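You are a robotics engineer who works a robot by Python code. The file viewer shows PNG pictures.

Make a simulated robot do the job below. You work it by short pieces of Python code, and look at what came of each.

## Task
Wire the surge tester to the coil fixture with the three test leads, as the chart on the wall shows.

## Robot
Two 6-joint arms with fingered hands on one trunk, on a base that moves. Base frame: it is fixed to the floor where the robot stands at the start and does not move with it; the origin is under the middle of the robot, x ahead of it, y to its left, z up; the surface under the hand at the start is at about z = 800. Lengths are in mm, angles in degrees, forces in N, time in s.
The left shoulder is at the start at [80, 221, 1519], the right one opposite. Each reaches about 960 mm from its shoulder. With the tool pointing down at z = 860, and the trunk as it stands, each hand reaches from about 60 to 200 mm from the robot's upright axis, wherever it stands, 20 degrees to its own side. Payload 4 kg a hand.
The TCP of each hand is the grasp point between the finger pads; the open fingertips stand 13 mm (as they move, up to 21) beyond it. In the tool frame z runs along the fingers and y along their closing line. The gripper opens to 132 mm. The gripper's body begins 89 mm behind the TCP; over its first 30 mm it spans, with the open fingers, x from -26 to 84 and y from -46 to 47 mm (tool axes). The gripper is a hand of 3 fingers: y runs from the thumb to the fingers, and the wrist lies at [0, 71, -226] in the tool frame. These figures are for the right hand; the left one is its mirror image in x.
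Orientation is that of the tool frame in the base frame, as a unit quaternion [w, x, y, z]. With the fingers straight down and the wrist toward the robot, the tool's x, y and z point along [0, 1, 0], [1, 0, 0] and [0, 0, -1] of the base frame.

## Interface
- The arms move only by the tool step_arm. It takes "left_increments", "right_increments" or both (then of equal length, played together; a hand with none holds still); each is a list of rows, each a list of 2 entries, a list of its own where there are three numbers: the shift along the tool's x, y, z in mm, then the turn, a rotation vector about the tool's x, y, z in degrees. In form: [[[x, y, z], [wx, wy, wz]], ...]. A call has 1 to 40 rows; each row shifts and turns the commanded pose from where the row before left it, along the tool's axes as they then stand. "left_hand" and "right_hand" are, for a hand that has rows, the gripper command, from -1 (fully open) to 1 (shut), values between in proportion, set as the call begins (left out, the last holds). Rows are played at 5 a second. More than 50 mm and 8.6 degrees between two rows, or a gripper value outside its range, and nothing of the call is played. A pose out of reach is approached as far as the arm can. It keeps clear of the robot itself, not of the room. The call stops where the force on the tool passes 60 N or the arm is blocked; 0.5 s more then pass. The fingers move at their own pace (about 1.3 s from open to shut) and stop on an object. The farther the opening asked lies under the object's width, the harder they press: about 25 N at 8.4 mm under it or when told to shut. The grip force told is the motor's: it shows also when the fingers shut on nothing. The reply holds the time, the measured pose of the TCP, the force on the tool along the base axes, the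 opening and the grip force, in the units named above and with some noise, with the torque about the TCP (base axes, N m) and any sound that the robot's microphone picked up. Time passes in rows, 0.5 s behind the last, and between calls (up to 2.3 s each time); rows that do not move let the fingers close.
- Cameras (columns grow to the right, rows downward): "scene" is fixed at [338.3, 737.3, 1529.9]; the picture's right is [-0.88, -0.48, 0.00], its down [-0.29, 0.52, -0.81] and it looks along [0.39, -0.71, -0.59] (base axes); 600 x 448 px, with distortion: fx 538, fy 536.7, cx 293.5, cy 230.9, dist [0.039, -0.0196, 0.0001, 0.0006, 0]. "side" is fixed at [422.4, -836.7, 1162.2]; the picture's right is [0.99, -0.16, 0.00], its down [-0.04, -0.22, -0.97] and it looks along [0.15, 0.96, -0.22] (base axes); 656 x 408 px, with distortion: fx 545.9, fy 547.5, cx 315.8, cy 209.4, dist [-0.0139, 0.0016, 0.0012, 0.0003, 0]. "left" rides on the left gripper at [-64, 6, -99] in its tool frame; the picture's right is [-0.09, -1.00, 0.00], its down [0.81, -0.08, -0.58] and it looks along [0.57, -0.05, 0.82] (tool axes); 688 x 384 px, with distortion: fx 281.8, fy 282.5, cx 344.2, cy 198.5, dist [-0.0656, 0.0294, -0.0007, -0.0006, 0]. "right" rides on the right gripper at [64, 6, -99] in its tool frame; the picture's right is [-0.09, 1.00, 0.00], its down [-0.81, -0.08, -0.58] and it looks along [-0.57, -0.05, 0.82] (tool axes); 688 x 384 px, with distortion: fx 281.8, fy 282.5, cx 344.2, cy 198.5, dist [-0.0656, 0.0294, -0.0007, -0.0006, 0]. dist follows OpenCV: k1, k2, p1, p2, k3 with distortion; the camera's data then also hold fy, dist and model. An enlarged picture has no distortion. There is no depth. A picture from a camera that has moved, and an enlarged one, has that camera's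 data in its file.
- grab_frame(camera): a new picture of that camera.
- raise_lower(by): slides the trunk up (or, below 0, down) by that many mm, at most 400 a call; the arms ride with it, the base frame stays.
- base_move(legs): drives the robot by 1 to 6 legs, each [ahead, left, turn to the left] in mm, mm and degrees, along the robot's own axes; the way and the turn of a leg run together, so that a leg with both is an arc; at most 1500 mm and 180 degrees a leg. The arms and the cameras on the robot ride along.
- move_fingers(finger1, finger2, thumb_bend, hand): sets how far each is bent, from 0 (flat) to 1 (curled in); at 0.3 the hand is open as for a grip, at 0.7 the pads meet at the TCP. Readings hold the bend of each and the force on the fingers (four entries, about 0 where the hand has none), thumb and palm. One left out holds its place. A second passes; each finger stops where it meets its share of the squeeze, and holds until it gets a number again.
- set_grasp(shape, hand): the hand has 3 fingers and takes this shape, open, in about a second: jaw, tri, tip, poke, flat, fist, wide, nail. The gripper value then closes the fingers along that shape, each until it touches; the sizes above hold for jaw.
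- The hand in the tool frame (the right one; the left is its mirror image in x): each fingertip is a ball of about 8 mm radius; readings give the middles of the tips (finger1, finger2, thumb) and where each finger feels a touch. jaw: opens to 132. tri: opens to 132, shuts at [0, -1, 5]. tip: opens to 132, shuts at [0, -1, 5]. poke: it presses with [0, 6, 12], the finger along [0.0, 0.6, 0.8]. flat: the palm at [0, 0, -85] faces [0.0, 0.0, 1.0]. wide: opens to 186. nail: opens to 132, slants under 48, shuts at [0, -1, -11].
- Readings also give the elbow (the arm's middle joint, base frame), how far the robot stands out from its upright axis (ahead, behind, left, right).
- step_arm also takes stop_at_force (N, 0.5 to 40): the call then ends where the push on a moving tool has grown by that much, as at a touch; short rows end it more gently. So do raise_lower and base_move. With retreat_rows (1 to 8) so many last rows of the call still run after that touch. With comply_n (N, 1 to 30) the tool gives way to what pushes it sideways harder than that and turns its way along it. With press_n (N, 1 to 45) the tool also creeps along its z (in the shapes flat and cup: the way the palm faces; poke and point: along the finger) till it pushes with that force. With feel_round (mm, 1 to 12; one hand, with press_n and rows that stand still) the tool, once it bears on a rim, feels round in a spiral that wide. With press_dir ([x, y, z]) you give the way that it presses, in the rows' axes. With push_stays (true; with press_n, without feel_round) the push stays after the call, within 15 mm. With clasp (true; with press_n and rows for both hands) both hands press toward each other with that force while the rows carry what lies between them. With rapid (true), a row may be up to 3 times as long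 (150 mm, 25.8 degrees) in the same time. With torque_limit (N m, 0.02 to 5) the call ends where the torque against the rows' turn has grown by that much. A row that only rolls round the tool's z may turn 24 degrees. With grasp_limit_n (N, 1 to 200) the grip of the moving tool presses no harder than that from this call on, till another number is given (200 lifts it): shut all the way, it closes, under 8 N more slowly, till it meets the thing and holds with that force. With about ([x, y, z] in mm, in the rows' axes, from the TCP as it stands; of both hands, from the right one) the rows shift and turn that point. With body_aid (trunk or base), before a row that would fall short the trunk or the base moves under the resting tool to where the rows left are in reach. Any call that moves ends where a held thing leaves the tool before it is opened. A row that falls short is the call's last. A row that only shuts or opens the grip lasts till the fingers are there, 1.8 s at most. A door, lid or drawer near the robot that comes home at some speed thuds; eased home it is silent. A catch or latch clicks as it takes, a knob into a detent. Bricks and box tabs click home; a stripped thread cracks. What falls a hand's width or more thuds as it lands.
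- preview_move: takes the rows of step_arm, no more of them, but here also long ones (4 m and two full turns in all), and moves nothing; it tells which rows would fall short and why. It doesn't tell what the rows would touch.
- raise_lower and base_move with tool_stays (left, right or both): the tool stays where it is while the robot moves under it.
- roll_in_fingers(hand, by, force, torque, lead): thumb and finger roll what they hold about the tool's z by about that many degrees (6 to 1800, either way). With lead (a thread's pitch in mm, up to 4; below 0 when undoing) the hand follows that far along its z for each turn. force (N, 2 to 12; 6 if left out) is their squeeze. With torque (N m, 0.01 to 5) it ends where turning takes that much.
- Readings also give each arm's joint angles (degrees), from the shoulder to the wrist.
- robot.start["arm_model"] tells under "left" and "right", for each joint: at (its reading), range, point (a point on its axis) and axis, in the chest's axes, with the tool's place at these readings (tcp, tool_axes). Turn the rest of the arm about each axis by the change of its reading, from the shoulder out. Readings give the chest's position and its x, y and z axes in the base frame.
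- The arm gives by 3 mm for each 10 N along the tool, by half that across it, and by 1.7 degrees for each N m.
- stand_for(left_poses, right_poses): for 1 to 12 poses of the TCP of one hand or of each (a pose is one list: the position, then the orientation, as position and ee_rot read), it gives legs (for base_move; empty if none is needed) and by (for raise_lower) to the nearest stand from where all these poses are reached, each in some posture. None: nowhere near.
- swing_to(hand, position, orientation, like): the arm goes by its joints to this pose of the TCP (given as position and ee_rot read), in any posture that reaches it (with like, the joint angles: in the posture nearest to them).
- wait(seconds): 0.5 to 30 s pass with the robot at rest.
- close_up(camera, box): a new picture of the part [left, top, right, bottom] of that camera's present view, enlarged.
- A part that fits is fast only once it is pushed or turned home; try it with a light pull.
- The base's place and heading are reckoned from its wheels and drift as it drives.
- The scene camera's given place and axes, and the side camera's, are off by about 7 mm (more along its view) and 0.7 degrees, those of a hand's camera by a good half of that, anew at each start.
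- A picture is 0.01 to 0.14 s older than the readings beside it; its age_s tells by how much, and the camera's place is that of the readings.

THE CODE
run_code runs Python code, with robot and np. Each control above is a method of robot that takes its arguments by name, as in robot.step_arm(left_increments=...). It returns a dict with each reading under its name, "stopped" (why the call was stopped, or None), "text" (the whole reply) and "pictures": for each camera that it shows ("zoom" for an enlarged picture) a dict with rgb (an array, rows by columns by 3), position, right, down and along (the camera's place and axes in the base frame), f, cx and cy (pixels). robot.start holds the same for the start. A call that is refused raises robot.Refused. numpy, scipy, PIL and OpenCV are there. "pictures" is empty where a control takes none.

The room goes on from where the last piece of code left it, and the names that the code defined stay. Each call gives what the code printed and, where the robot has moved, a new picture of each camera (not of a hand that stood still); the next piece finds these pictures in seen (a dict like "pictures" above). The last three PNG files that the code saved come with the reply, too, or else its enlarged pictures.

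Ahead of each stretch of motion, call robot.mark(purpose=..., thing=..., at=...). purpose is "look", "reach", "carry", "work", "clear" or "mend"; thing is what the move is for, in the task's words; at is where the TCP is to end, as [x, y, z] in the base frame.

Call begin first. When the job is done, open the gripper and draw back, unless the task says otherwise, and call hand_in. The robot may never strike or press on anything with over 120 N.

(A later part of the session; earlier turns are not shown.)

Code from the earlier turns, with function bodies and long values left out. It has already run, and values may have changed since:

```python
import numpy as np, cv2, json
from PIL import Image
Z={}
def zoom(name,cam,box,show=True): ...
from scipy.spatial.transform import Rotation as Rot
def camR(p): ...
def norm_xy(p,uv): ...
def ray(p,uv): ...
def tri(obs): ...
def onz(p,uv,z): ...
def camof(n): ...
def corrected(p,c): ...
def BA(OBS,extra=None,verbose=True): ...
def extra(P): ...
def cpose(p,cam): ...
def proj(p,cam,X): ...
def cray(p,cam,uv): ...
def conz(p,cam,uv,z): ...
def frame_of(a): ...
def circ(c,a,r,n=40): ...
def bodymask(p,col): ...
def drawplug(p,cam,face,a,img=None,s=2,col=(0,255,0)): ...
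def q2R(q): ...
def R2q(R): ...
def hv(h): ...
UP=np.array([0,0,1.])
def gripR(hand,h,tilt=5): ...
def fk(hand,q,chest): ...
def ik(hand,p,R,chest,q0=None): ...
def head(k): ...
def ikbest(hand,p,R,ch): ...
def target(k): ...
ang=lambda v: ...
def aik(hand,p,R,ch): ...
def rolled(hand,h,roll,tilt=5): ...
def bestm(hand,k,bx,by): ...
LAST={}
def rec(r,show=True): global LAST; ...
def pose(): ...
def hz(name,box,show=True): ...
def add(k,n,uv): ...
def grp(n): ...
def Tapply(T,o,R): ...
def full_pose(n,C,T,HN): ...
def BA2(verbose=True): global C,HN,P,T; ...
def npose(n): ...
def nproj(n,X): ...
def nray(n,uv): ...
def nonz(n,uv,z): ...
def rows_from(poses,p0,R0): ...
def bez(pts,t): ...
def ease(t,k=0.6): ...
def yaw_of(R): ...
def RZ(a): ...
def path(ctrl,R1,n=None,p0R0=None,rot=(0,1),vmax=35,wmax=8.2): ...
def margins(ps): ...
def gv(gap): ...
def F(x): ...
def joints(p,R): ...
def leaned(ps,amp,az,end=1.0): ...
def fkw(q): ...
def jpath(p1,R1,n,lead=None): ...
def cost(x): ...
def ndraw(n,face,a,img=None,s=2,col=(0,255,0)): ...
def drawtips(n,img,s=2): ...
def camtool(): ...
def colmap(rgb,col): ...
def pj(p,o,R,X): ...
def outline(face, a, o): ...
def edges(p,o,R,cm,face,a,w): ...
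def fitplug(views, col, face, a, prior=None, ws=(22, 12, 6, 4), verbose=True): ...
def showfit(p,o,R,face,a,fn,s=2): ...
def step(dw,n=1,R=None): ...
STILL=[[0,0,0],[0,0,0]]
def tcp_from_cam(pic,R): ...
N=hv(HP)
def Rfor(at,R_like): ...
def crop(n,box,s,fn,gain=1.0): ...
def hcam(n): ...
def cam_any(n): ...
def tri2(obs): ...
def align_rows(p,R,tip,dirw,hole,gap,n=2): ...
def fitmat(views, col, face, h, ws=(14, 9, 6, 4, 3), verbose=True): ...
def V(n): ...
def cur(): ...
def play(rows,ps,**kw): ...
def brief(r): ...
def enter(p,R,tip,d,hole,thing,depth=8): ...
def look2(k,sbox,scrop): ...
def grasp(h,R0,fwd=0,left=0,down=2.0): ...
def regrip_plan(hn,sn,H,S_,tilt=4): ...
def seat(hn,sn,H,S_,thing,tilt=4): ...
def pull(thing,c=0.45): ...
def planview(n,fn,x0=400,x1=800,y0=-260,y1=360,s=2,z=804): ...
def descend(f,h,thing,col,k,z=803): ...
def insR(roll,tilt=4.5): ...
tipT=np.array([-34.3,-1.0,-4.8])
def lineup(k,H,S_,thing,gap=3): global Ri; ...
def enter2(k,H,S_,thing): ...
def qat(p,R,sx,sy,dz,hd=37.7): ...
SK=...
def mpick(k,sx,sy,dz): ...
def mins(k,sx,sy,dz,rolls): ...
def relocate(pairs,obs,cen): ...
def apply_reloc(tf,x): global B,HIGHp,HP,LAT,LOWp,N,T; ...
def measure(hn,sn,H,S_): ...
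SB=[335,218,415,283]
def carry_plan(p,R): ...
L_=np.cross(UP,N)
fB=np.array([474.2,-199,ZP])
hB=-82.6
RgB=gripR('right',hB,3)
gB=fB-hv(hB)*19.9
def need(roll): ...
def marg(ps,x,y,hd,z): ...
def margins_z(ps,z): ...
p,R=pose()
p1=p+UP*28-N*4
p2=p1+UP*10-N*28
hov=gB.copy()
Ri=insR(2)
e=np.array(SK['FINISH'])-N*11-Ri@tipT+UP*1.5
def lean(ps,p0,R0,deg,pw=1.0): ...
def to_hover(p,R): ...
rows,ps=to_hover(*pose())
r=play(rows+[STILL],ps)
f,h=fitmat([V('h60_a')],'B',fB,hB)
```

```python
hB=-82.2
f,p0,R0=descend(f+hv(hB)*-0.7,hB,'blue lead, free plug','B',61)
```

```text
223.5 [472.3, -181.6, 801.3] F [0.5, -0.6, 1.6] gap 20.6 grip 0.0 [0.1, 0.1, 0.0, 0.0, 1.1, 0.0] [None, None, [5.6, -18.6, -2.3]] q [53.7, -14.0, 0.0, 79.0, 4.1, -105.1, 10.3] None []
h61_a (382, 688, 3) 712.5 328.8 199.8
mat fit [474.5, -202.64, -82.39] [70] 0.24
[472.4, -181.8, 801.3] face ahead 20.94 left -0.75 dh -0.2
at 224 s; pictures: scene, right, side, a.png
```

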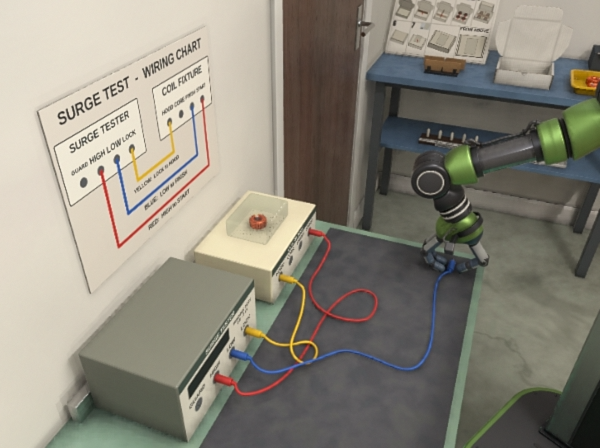

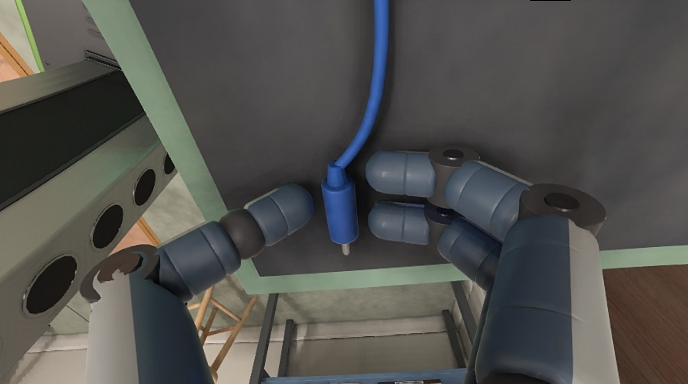

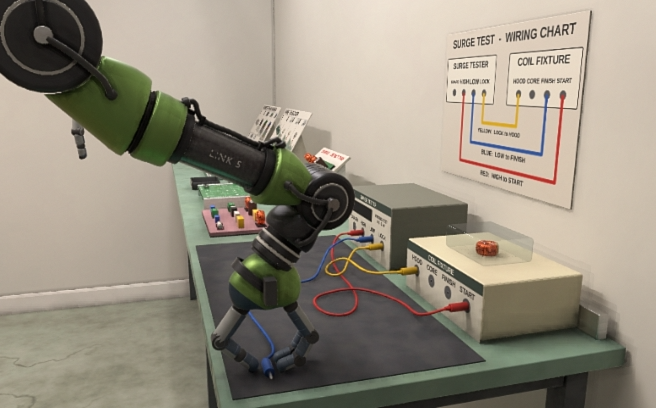

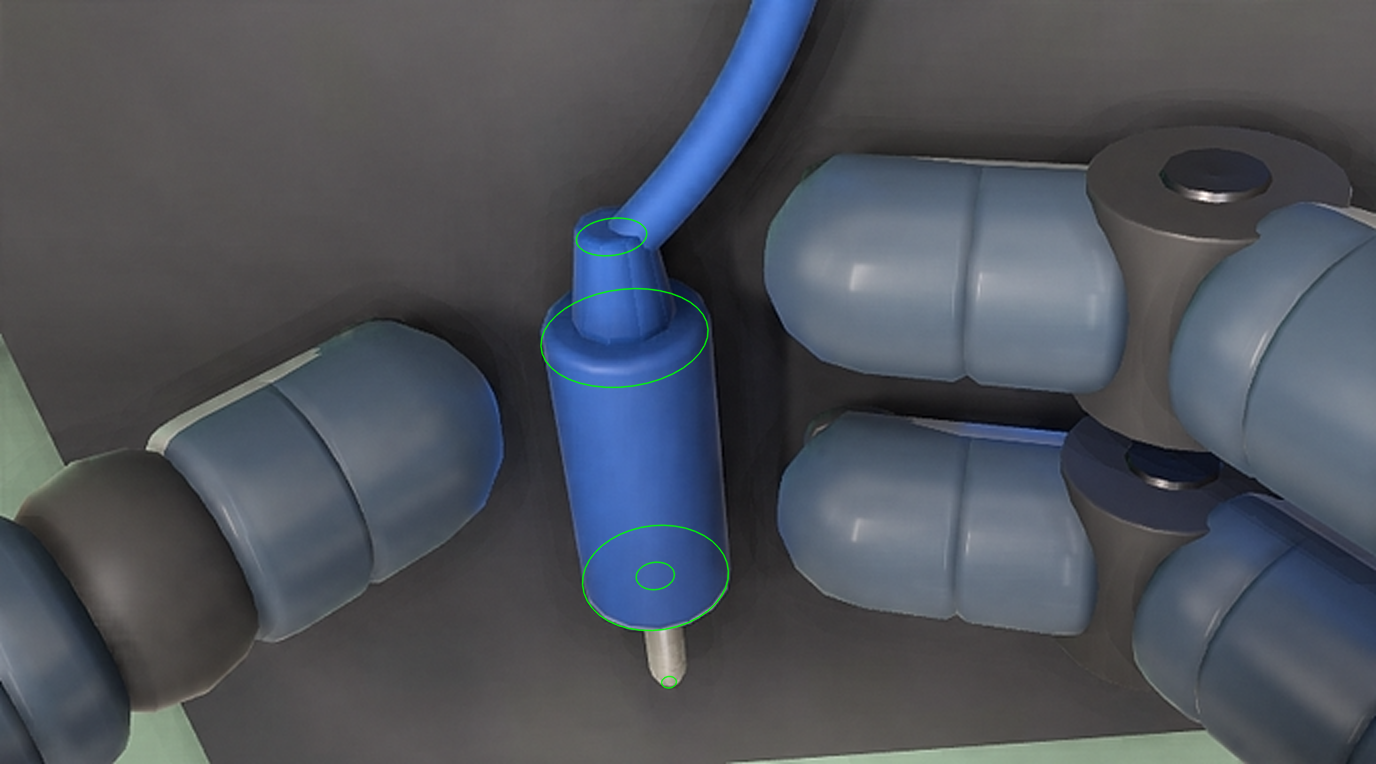

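```python
SB=[400,255,480,320]
zoom('sd_t','side',SB,False);uv=nproj('sd_t',np.array(SK['FINISH']))[0];print('FINISH in side zoom',uv)
SC=[int(uv[0])-250,int(uv[1])-90,int(uv[0])+90,int(uv[1])+100];print(SC)
Ri=insR(2);e=np.array(SK['FINISH'])-N*11-Ri@tipT+UP*1.5
def carry_plan(p,R):
    p1=p+UP*12
    rows,ps=path([p1+UP*42+N*10,np.array([560,-150,905]),e-N*80+UP*30,e-N*25+UP*2,e],Ri,p0R0=(p1,R),rot=(0.1,0.8),vmax=26)
    rows,ps=lean(ps,p1,R,7,0.7)
    return step(UP*5,1,R)+step(UP*7,1,R)+rows,ps
rows,ps=carry_plan(p0-UP*1.5,R0);t=robot.preview_move(right_increments=rows)['text'];print(len(rows),margins(ps),t[:60])
assert t.startswith('every row') and min(margins(ps))>=3 and SC[0]>=0 and SC[1]>=0
robot.mark(purpose='reach',thing='blue lead, free plug',at=F(p0-UP*1.5))
r=grasp(hB,R0,1.2,-0.3,1.3)
if 6.8<r['right_finger_gap']<13:
    robot.mark(purpose='carry',thing='blue lead plug to FINISH',at=F(e))
    rows,ps=carry_plan(*pose())
    r=play(rows+[STILL]*3,ps);brief(r)
    look2(62,SB,SC)
```

```text
sd_t (412, 656, 3) 3461.7 -460.2 -288.3
FINISH in side zoom [376.7 240.1]
[126, 150, 466, 340]
22 [9, 9, 8, 7, 6, 6, 5, 6, 7, 9, 12, 16, 20, 24, 28, 28, 26, 23, 22, 21] every row is in reach
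right fingertips at the last pose, as 
225.0 [471.9, -182.3, 799.6] F [1.4, 1.4, 5.3] gap 16.2 grip 0.0 [1.1, 0.0, 0.0, 0.0, 4.5, 0.0] [[13.6, 12.8, -3.4], None, [4.4, -13.0, -2.4]] q [54.1, -13.9, 0.0, 78.6, 3.9, -104.8, 9.8] None []
226.4 [471.1, -182.1, 798.8] F [-0.4, -0.8, 4.7] gap 10.3 grip 7.3 [2.7, 2.2, 0.0, 0.1, 6.9, 0.1] [[10.0, 9.7, -6.4], [-11.0, 5.1, -9.5], [2.4, -6.8, -8.6]] q [54.0, -13.9, 0.0, 78.6, 4.0, -104.7, 10.0] None []
[[12.9, 12.6, -11.1], [-11.8, 12.9, -10.4], [-1.0, -12.4, -13.4]]
232.7 [718.4, -56.5, 835.5] F [0.4, -0.1, 0.2] gap 8.0 grip 4.5 [1.3, 1.9, 0.0, 0.1, 3.9, 0.1] [[6.9, 7.0, -9.6], [-10.5, 5.6, -9.1], [0.4, -6.1, -11.2]] q [39.2, 16.1, 0.0, 51.7, -37.0, -81.7, -56.4] None []
h62_b (382, 688, 3) 764.8 327.7 118.0
sd_h62 (412, 656, 3) 3461.7 -460.2 -288.3
at 233 s; pictures: scene, right, side, a.png, b.png
```

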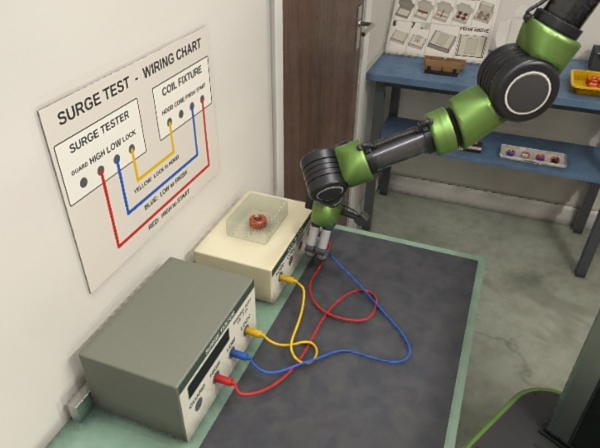

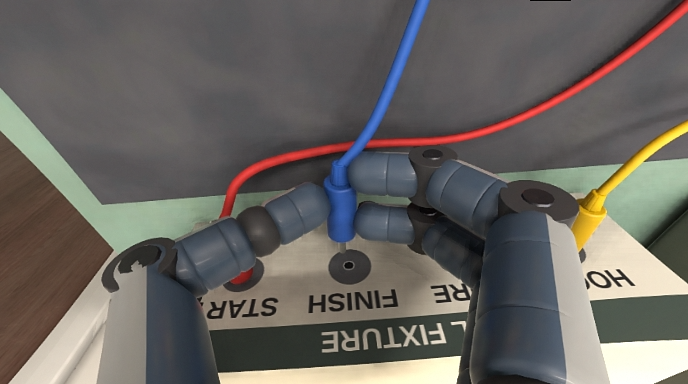

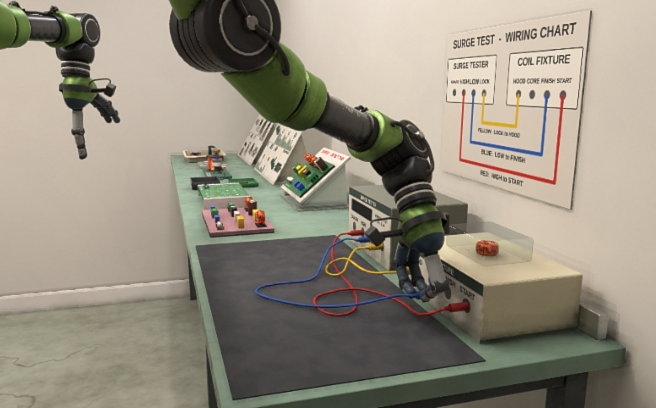

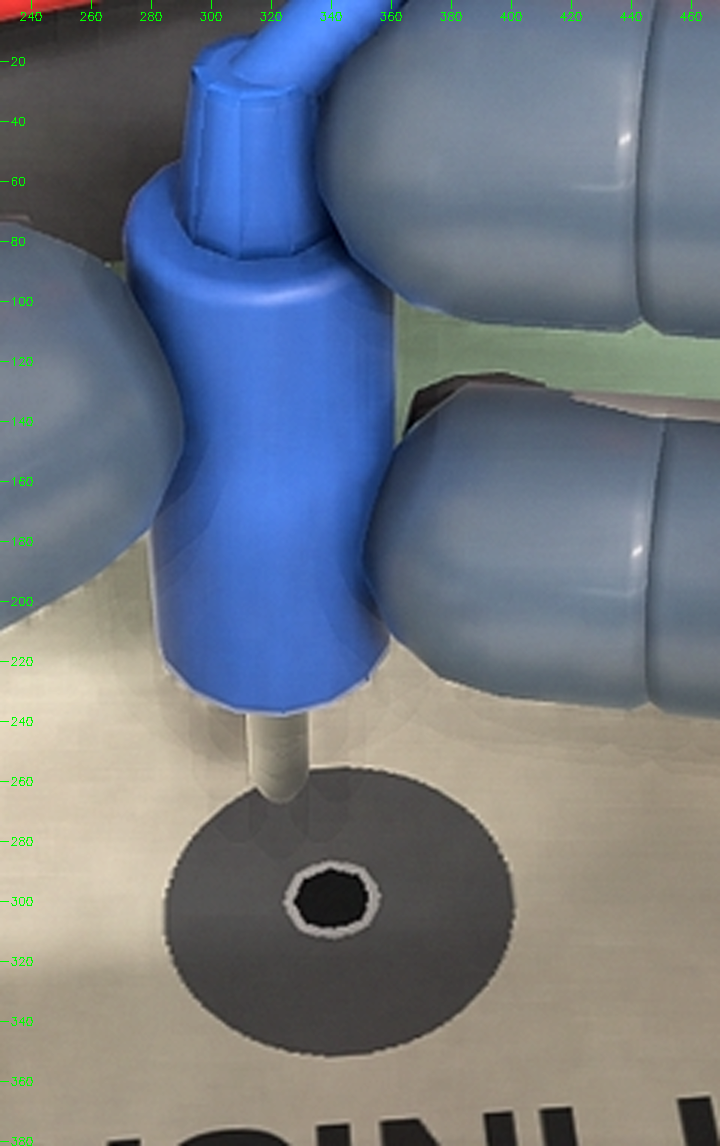

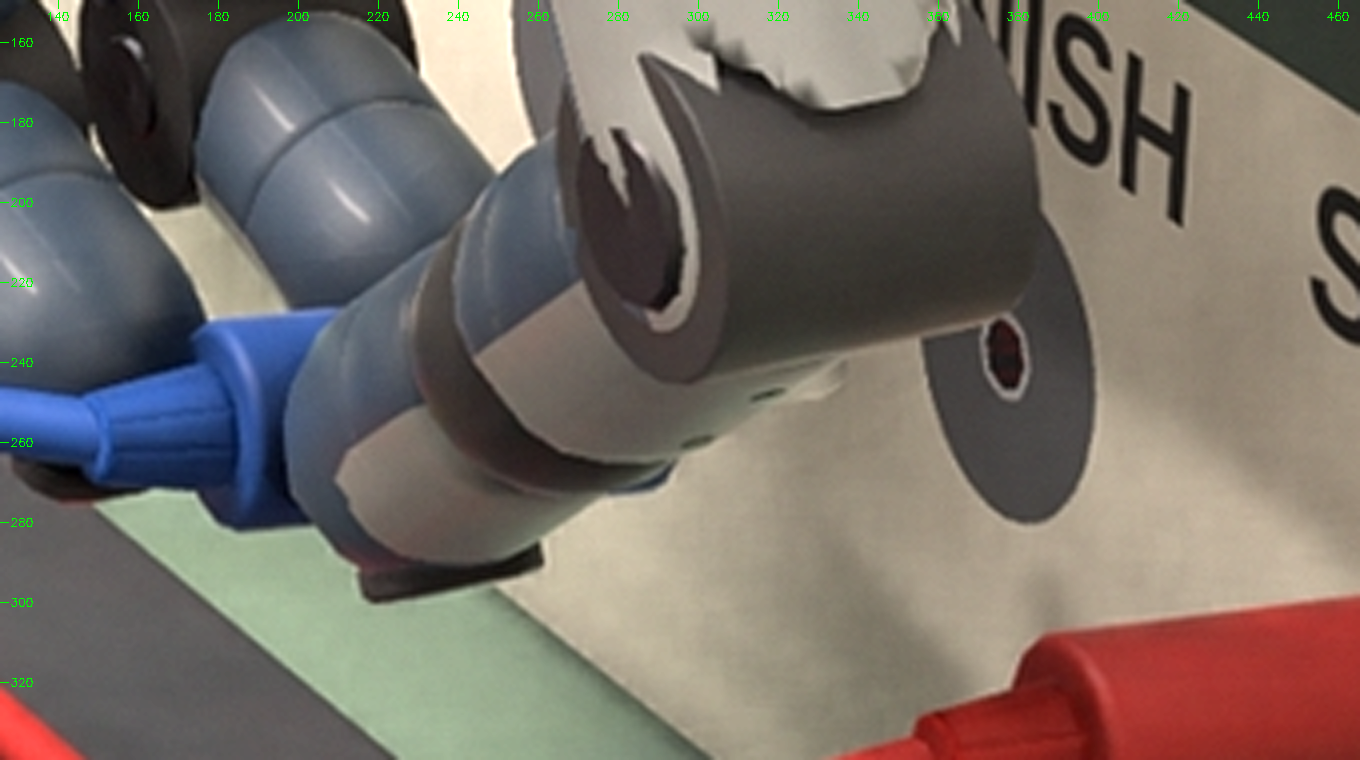

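```python
H=[(313.7,21.5),(322.5,266),(340.2,299.2)];S_=[(147.5,259.7),(336,244),(376.8,238.3)]
p,R,tip,d,hole=measure('h62_b','sd_h62',H,S_)
assert abs(np.linalg.norm(d)-49.7)<2 and np.linalg.norm(np.cross(hole-tip,N))<5
lineup(62,H,S_,'blue lead plug to FINISH')
```

```text
tip by length, in side view [[336.4 240.9]]
hole [761.6 -49.2 843.2] [1.1 1.1] [0.8 0.8] len 49.5 dir [0.998, -0.054, 0.012] hole-tip [12.06, 2.35, -1.24] tipT [-32.2  -2.4  -5.8] tailT [17.1  1.4 -9.2]
tip by length, in side view [[336.4 240.9]]
hole [761.6 -49.2 843.2] [1.1 1.1] [0.8 0.8] len 49.5 dir [0.998, -0.054, 0.012] hole-tip [12.06, 2.35, -1.24] tipT [-32.2  -2.4  -5.8] tailT [17.1  1.4 -9.2]
234.3 [725.8, -53.3, 834.4] F [0.5, 0.0, -0.4] gap 8.0 grip 4.7 [1.2, 1.9, 0.0, 0.0, 3.8, 0.0] [[7.2, 6.9, -10.4], [-11.4, 5.4, -8.7], [-0.7, -5.7, -10.7]] q [39.5, 18.3, 0.0, 48.3, -37.9, -79.8, -58.6] None []
[727.2, -54.3, 835.3]
h63_b (382, 688, 3) 764.8 327.7 118.0
sd_h63 (412, 656, 3) 3461.7 -460.2 -288.3
at 234 s; pictures: scene, right, side, a.png, b.png
```

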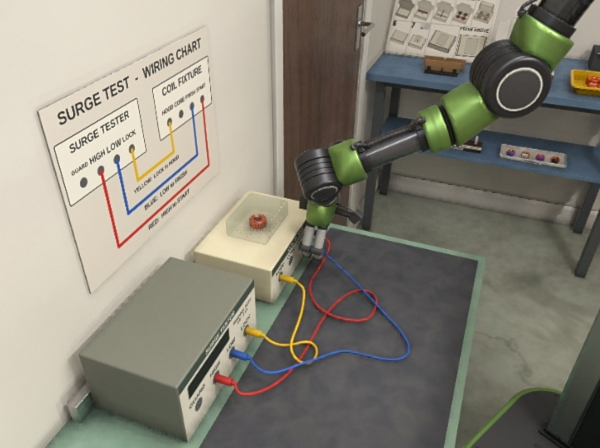

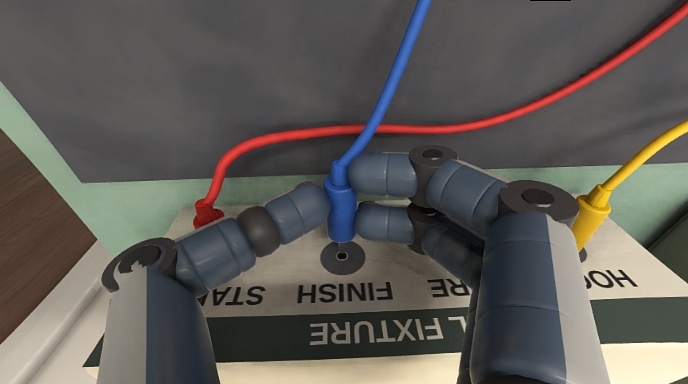

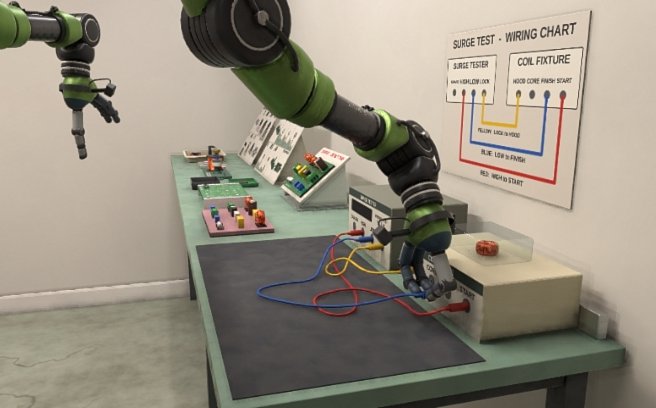

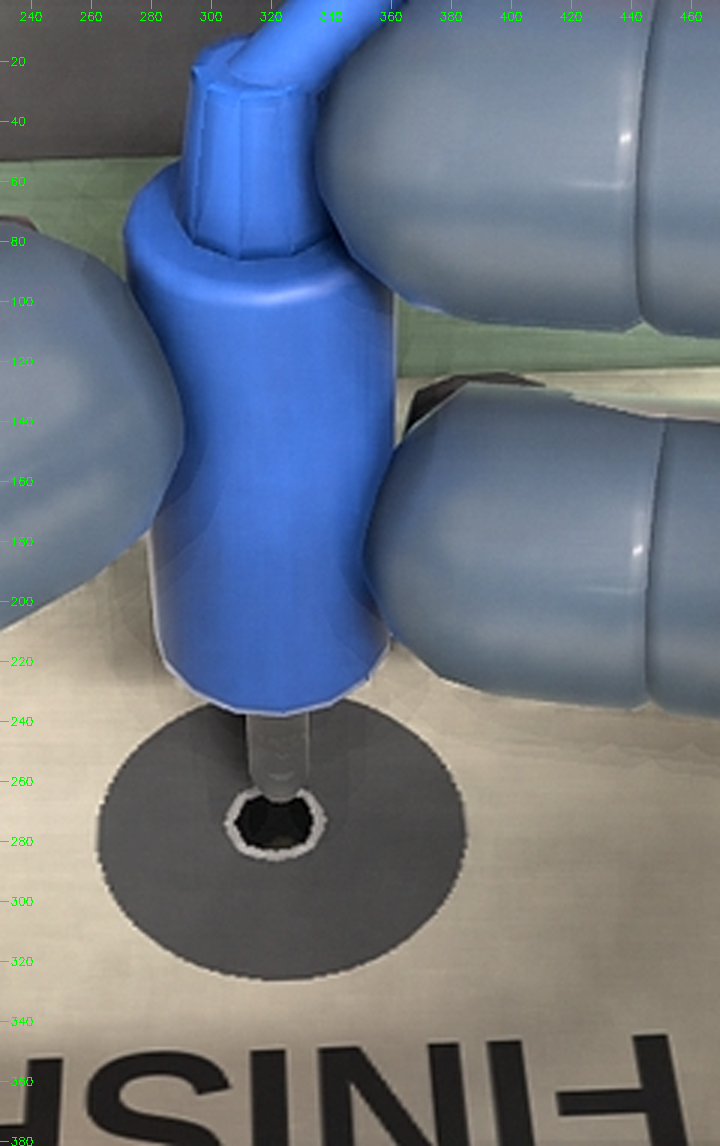

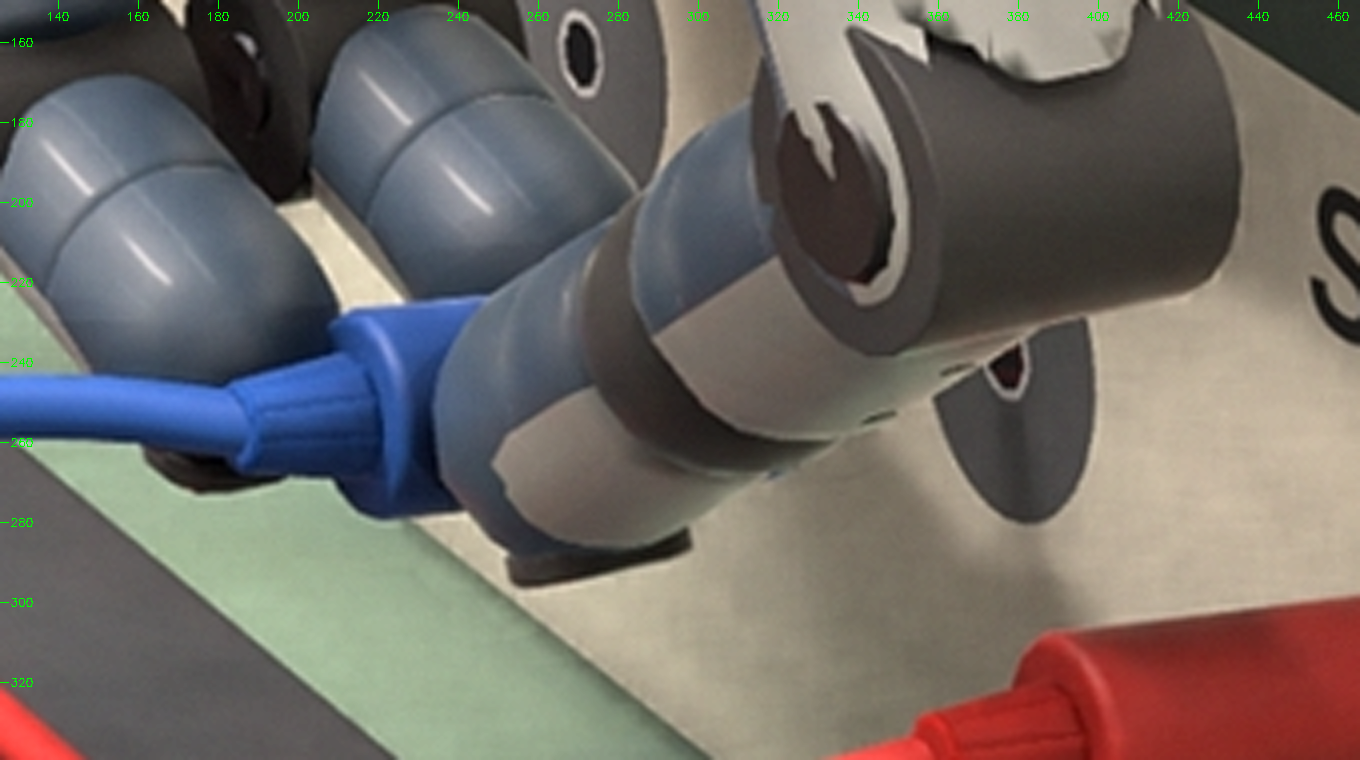

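```python
H=[(313.7,21.5),(322.5,266),(321.5,273.5)];S_=[(183.5,256.7),None,(376.8,238.3)]
_=measure('h63_b','sd_h63',H,S_)
S2=[(183.5,256.7),(371,240.5),(376.8,238.3)]
_=measure('h63_b','sd_h63',H,S2)
print(nproj('sd_h63',_[4]-N*50)-nproj('sd_h63',_[4]))
```

```text
tip by length, in side view [[366.  238.1]]
hole [761.6 -48.3 842.2] [0.3 0.3] [0.1 0.1] len 49.7 dir [1.0, 0.0, -0.006] hole-tip [2.64, -0.28, -0.31] tipT [-32.8  -2.5  -6.5] tailT [ 16.6   1.3 -10. ]
tip by length, in side view [[366.  238.1]]
hole [761.6 -48.3 842.2] [0.3 0.3] [0.1 0.1] len 50.3 dir [1.0, -0.0, -0.014] hole-tip [2.04, -0.25, 0.1] tipT [-33.4  -2.5  -6. ] tailT [ 16.6   1.3 -10. ]
[[-183.4   19.9]]
at 234 s; pictures: none, as the robot has not moved
```

```python
enter2(63,H,S_,'blue lead plug into FINISH')
```

```text
tip by length, in side view [[366.  238.1]]
hole [761.6 -48.3 842.2] [0.3 0.3] [0.1 0.1] len 49.7 dir [1.0, 0.0, -0.006] hole-tip [2.64, -0.28, -0.31] tipT [-32.8  -2.5  -6.5] tailT [ 16.6   1.3 -10. ]
235.8 [732.8, -54.3, 835.9] F [0.4, 0.4, -0.4] gap 8.0 grip 4.4 [1.3, 1.6, 0.0, 0.0, 3.8, 0.1] [[7.5, 7.8, -10.0], [-10.8, 5.6, -8.3], [0.1, -6.3, -10.1]] q [39.8, 19.2, 0.0, 47.0, -38.0, -79.4, -58.6] None []
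in by 1.6
237.5 [739.3, -51.9, 835.9] F [-2.4, -0.2, 0.5] gap 8.2 grip 5.3 [2.6, 2.5, 0.0, 0.0, 4.6, 0.1] [[6.3, 6.7, -10.3], [-10.8, 6.6, -9.0], [-0.3, -5.2, -9.8]] q [40.1, 20.4, 0.0, 45.2, -38.2, -78.7, -58.5] stopped in row 4 (right hand): the force on the tool changed by as much as was asked; the commanded pose now lies on the row's line, as far along as the tool got []
h64_b (382, 688, 3) 764.8 327.7 118.0
sd_h64 (412, 656, 3) 3461.7 -460.2 -288.3
at 237 s; pictures: scene, right, side, a.png, b.png
```

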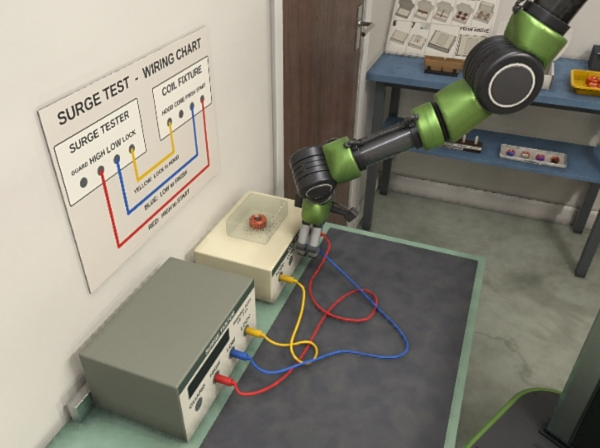

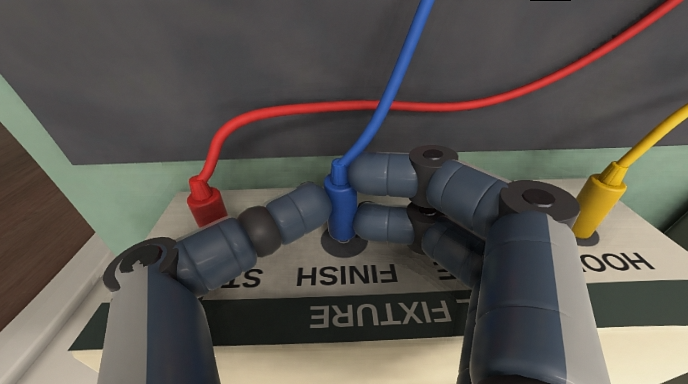

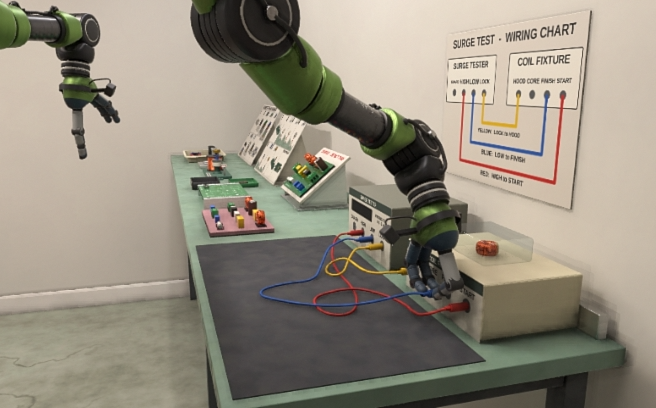

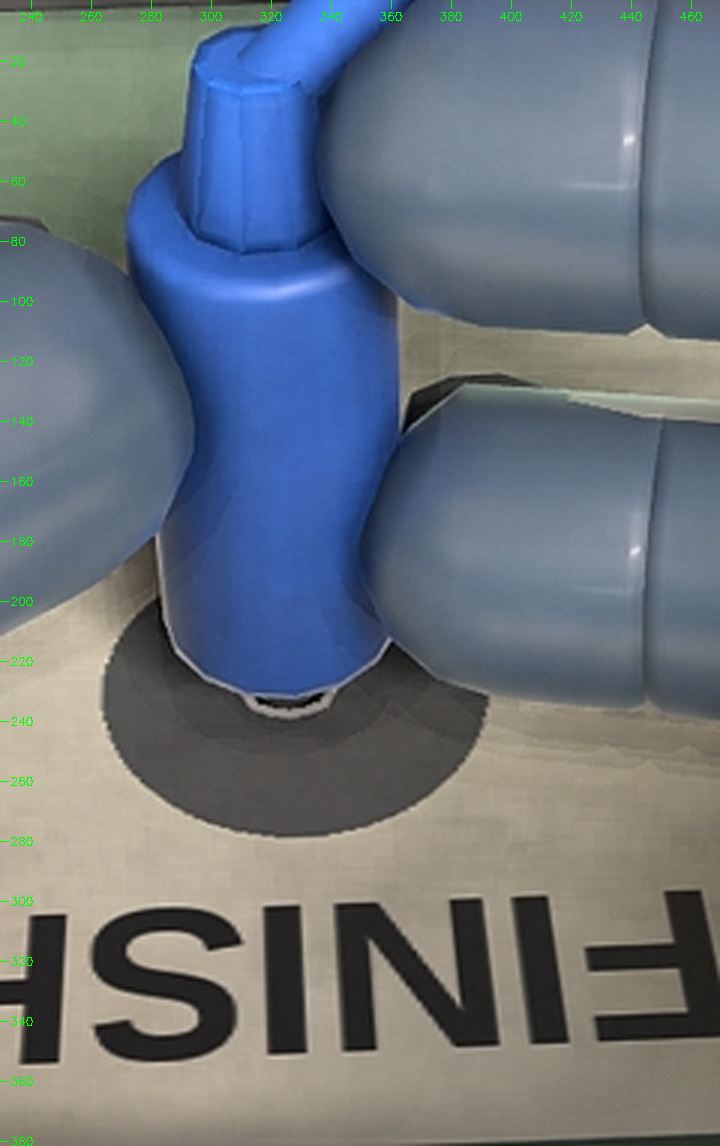

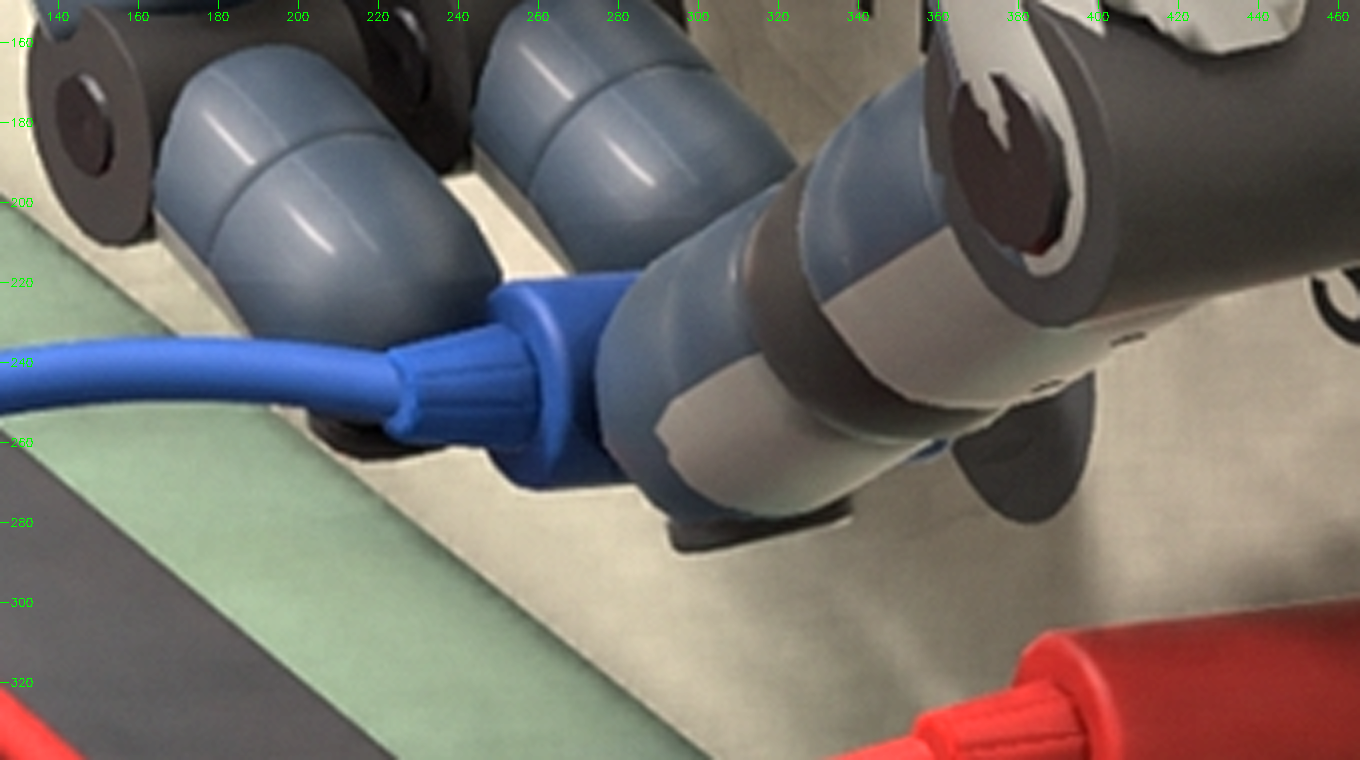

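```python
p,R=cur()
robot.mark(purpose='work',thing='blue lead plug into FINISH',at=F(p+N*10-UP*1.8))
r=rec(robot.step_arm(right_increments=step(-UP*1.8+L_*0.3,1,R)+step(N*14,8,R), right_hand=1, grasp_limit_n=16, stop_at_force=20),False);brief(r)
look2(65,SB,SC)
```

```text
239.7 [745.1, -51.6, 833.4] F [-12.9, -3.9, 0.4] gap 7.3 grip 15.7 [8.6, 6.2, 0.1, 0.0, 14.9, 0.1] [[7.7, 7.0, -9.4], [-10.3, 5.6, -10.7], [1.2, -5.1, -12.3]] q [40.6, 22.9, 0.0, 40.8, -38.2, -76.8, -57.8] None ['heard: snap']
h65_b (382, 688, 3) 764.8 327.7 118.0
sd_h65 (412, 656, 3) 3461.7 -460.2 -288.3
at 240 s; pictures: scene, right, side, a.png, b.png
```

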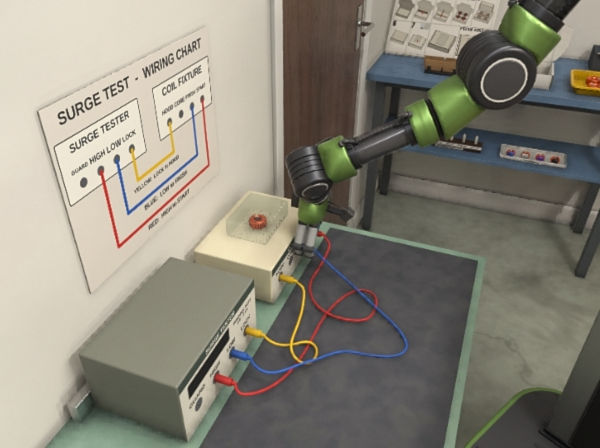

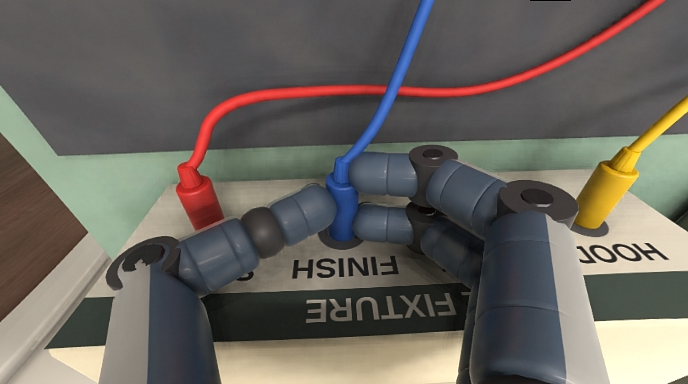

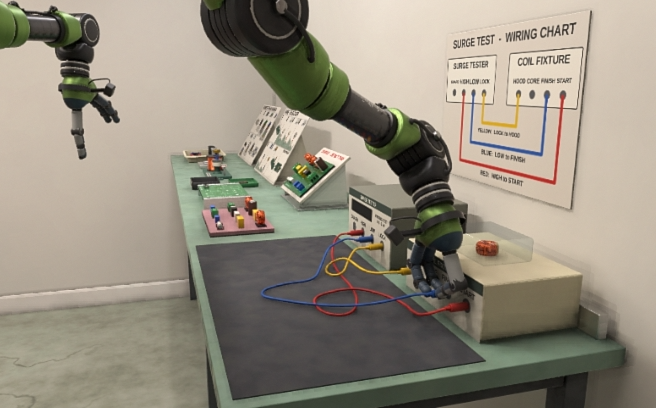

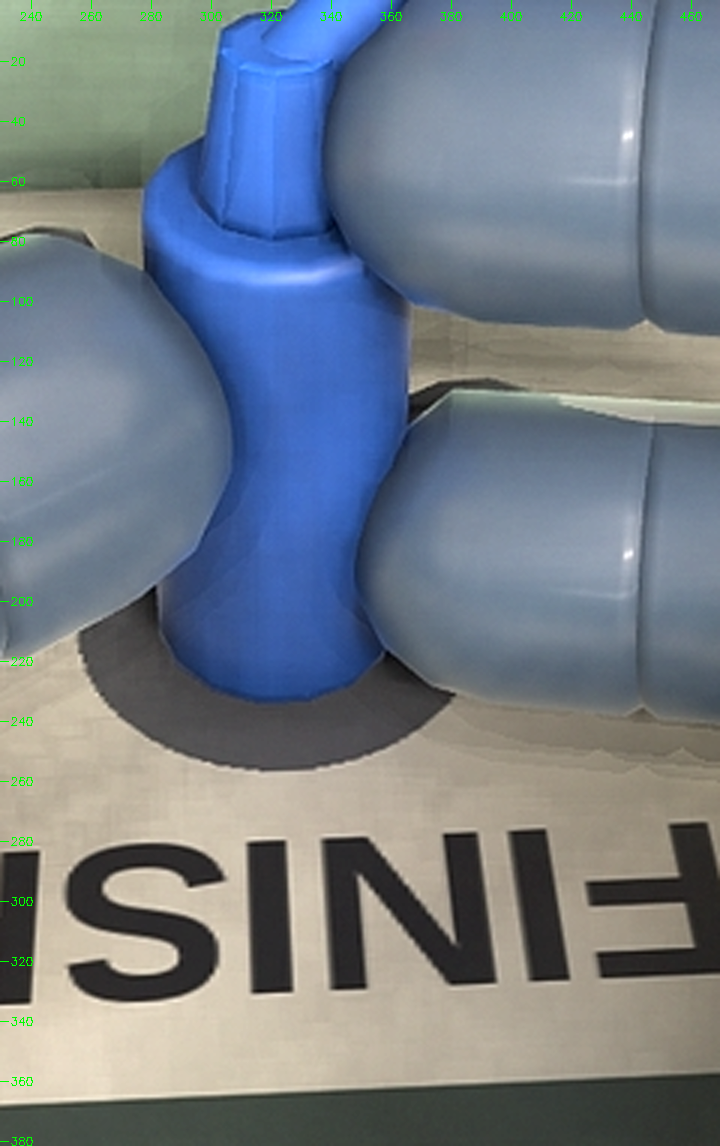

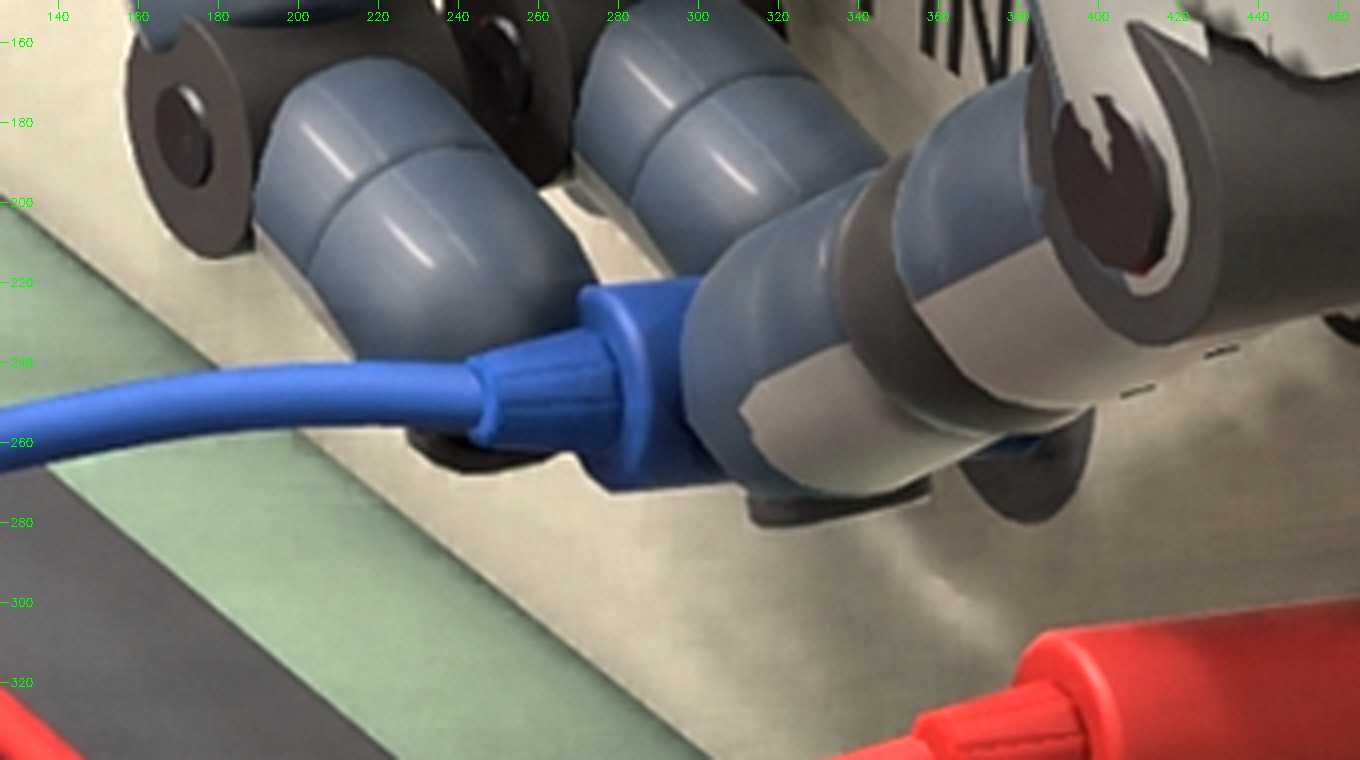

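```python
r=pull('blue lead plug in FINISH',0.38)
look2(66,SB,SC)
p,R=pose();p1=p+UP*30-N*5
end=np.array([560,-120,985]);Rend=insR(16)
rows,ps=path([p1+UP*45-N*25,end+N*50-UP*25,end],Rend,p0R0=(p1,R),vmax=40)
print(len(rows),margins(ps),robot.preview_move(right_increments=step(p1-p,3,R)+rows)['text'])
```

```text
241.7 [744.4, -51.0, 833.4] F [4.7, -0.4, -1.2] gap 7.1 grip 16.5 [4.7, 5.6, 0.0, 0.0, 13.7, 0.0] [[9.0, 6.3, -9.2], [-11.0, 6.2, -9.4], [0.1, -4.7, -11.3]] q [40.5, 21.4, 0.0, 43.5, -38.0, -77.6, -58.1] None []
h66_b (382, 688, 3) 764.8 327.7 118.0
sd_h66 (412, 656, 3) 3461.7 -460.2 -288.3
9 [27, 26, 23, 20, 17, 15, 14, 14, 14] every row is in reach
right fingertips at the last pose, as now bent (base frame): [[544.0, -115.0, 999.0], [567.0, -111.0, 1001.0], [559.0, -134.0, 997.0]]
at 242 s; pictures: scene, side, a.png, b.png
```

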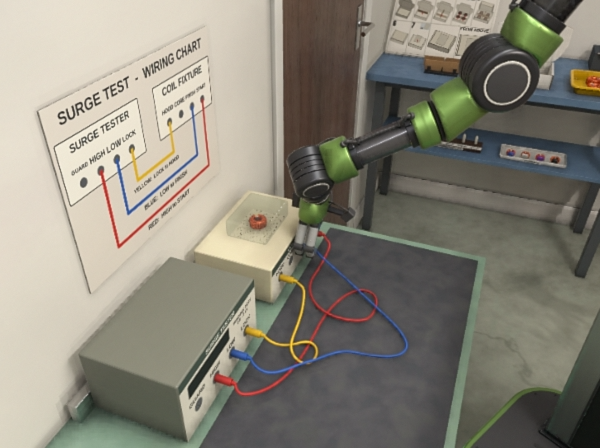

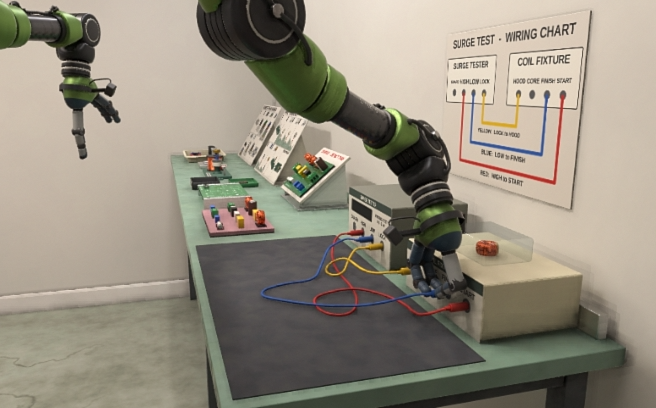

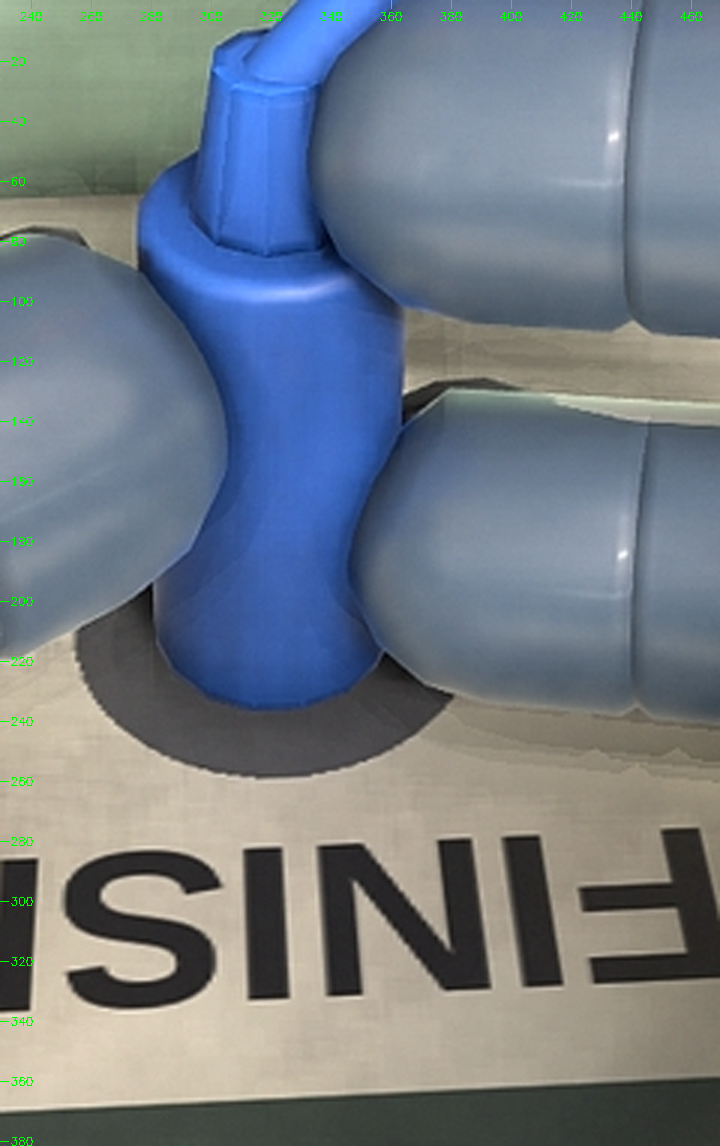

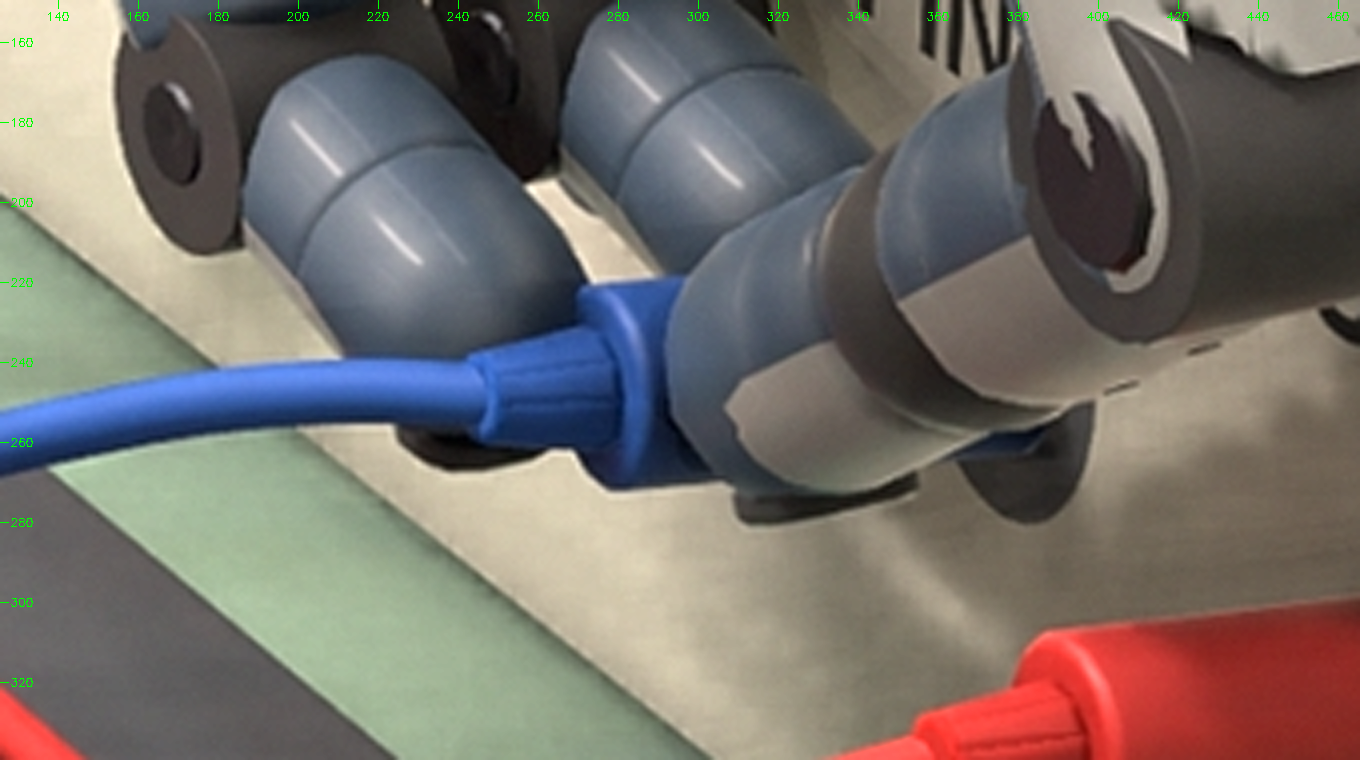

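```python
p,R=pose();p1=p+UP*48-N*12
robot.mark(purpose='clear',thing='blue lead plug in FINISH',at=F(end))
r=rec(robot.step_arm(right_increments=[STILL]*2+step(UP*16-N*2,2,R)+step(UP*14-N*3,1,R)+step(UP*18-N*7,1,R),right_hand=gv(21)),False);brief(r)
rows,ps=path([p1+UP*35-N*25,end+N*50-UP*25,end],Rend,vmax=38)
r=play(rows+[STILL],ps,right_hand=-1,grasp_limit_n=200);brief(r)
zoom('sd_f1','side',[385,250,485,325],False);Image.fromarray(cv2.resize(Z['sd_f1']['rgb'],None,fx=2,fy=2,interpolation=cv2.INTER_CUBIC)).save('a.png')
zoom('sc_f1','scene',[185,215,425,405],False);Image.fromarray(cv2.resize(Z['sc_f1']['rgb'],None,fx=2,fy=2,interpolation=cv2.INTER_CUBIC)).save('b.png')
zoom('sd_f2','side',[325,205,405,265],False);Image.fromarray(cv2.resize(Z['sd_f2']['rgb'],None,fx=2,fy=2,interpolation=cv2.INTER_CUBIC)).save('c.png')
```

```text
245.1 [728.0, -54.1, 883.3] F [-0.7, -0.4, 0.1] gap 22.2 grip 0.0 [0.1, 0.0, 0.0, 0.1, 0.0, 0.1] None q [39.9, 13.9, 0.0, 63.5, -36.9, -88.0, -65.5] None []
247.8 [562.2, -118.3, 985.2] F [-0.6, -0.7, -0.4] gap 130.6 grip 0.1 [0.0, 0.0, 0.1, 0.0, 0.0, 0.0] None q [44.3, -19.0, 0.0, 117.0, -24.6, -100.5, -75.1] None []
sd_f1 (412, 656, 3) 3000.2 -327.9 -222.4
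sc_f1 (447, 600, 3) 1266.6 273.1 37.5
sd_f2 (412, 656, 3) 3755.4 -10.6 30.2
at 248 s; pictures: scene, right, side, a.png, b.png, c.png
```

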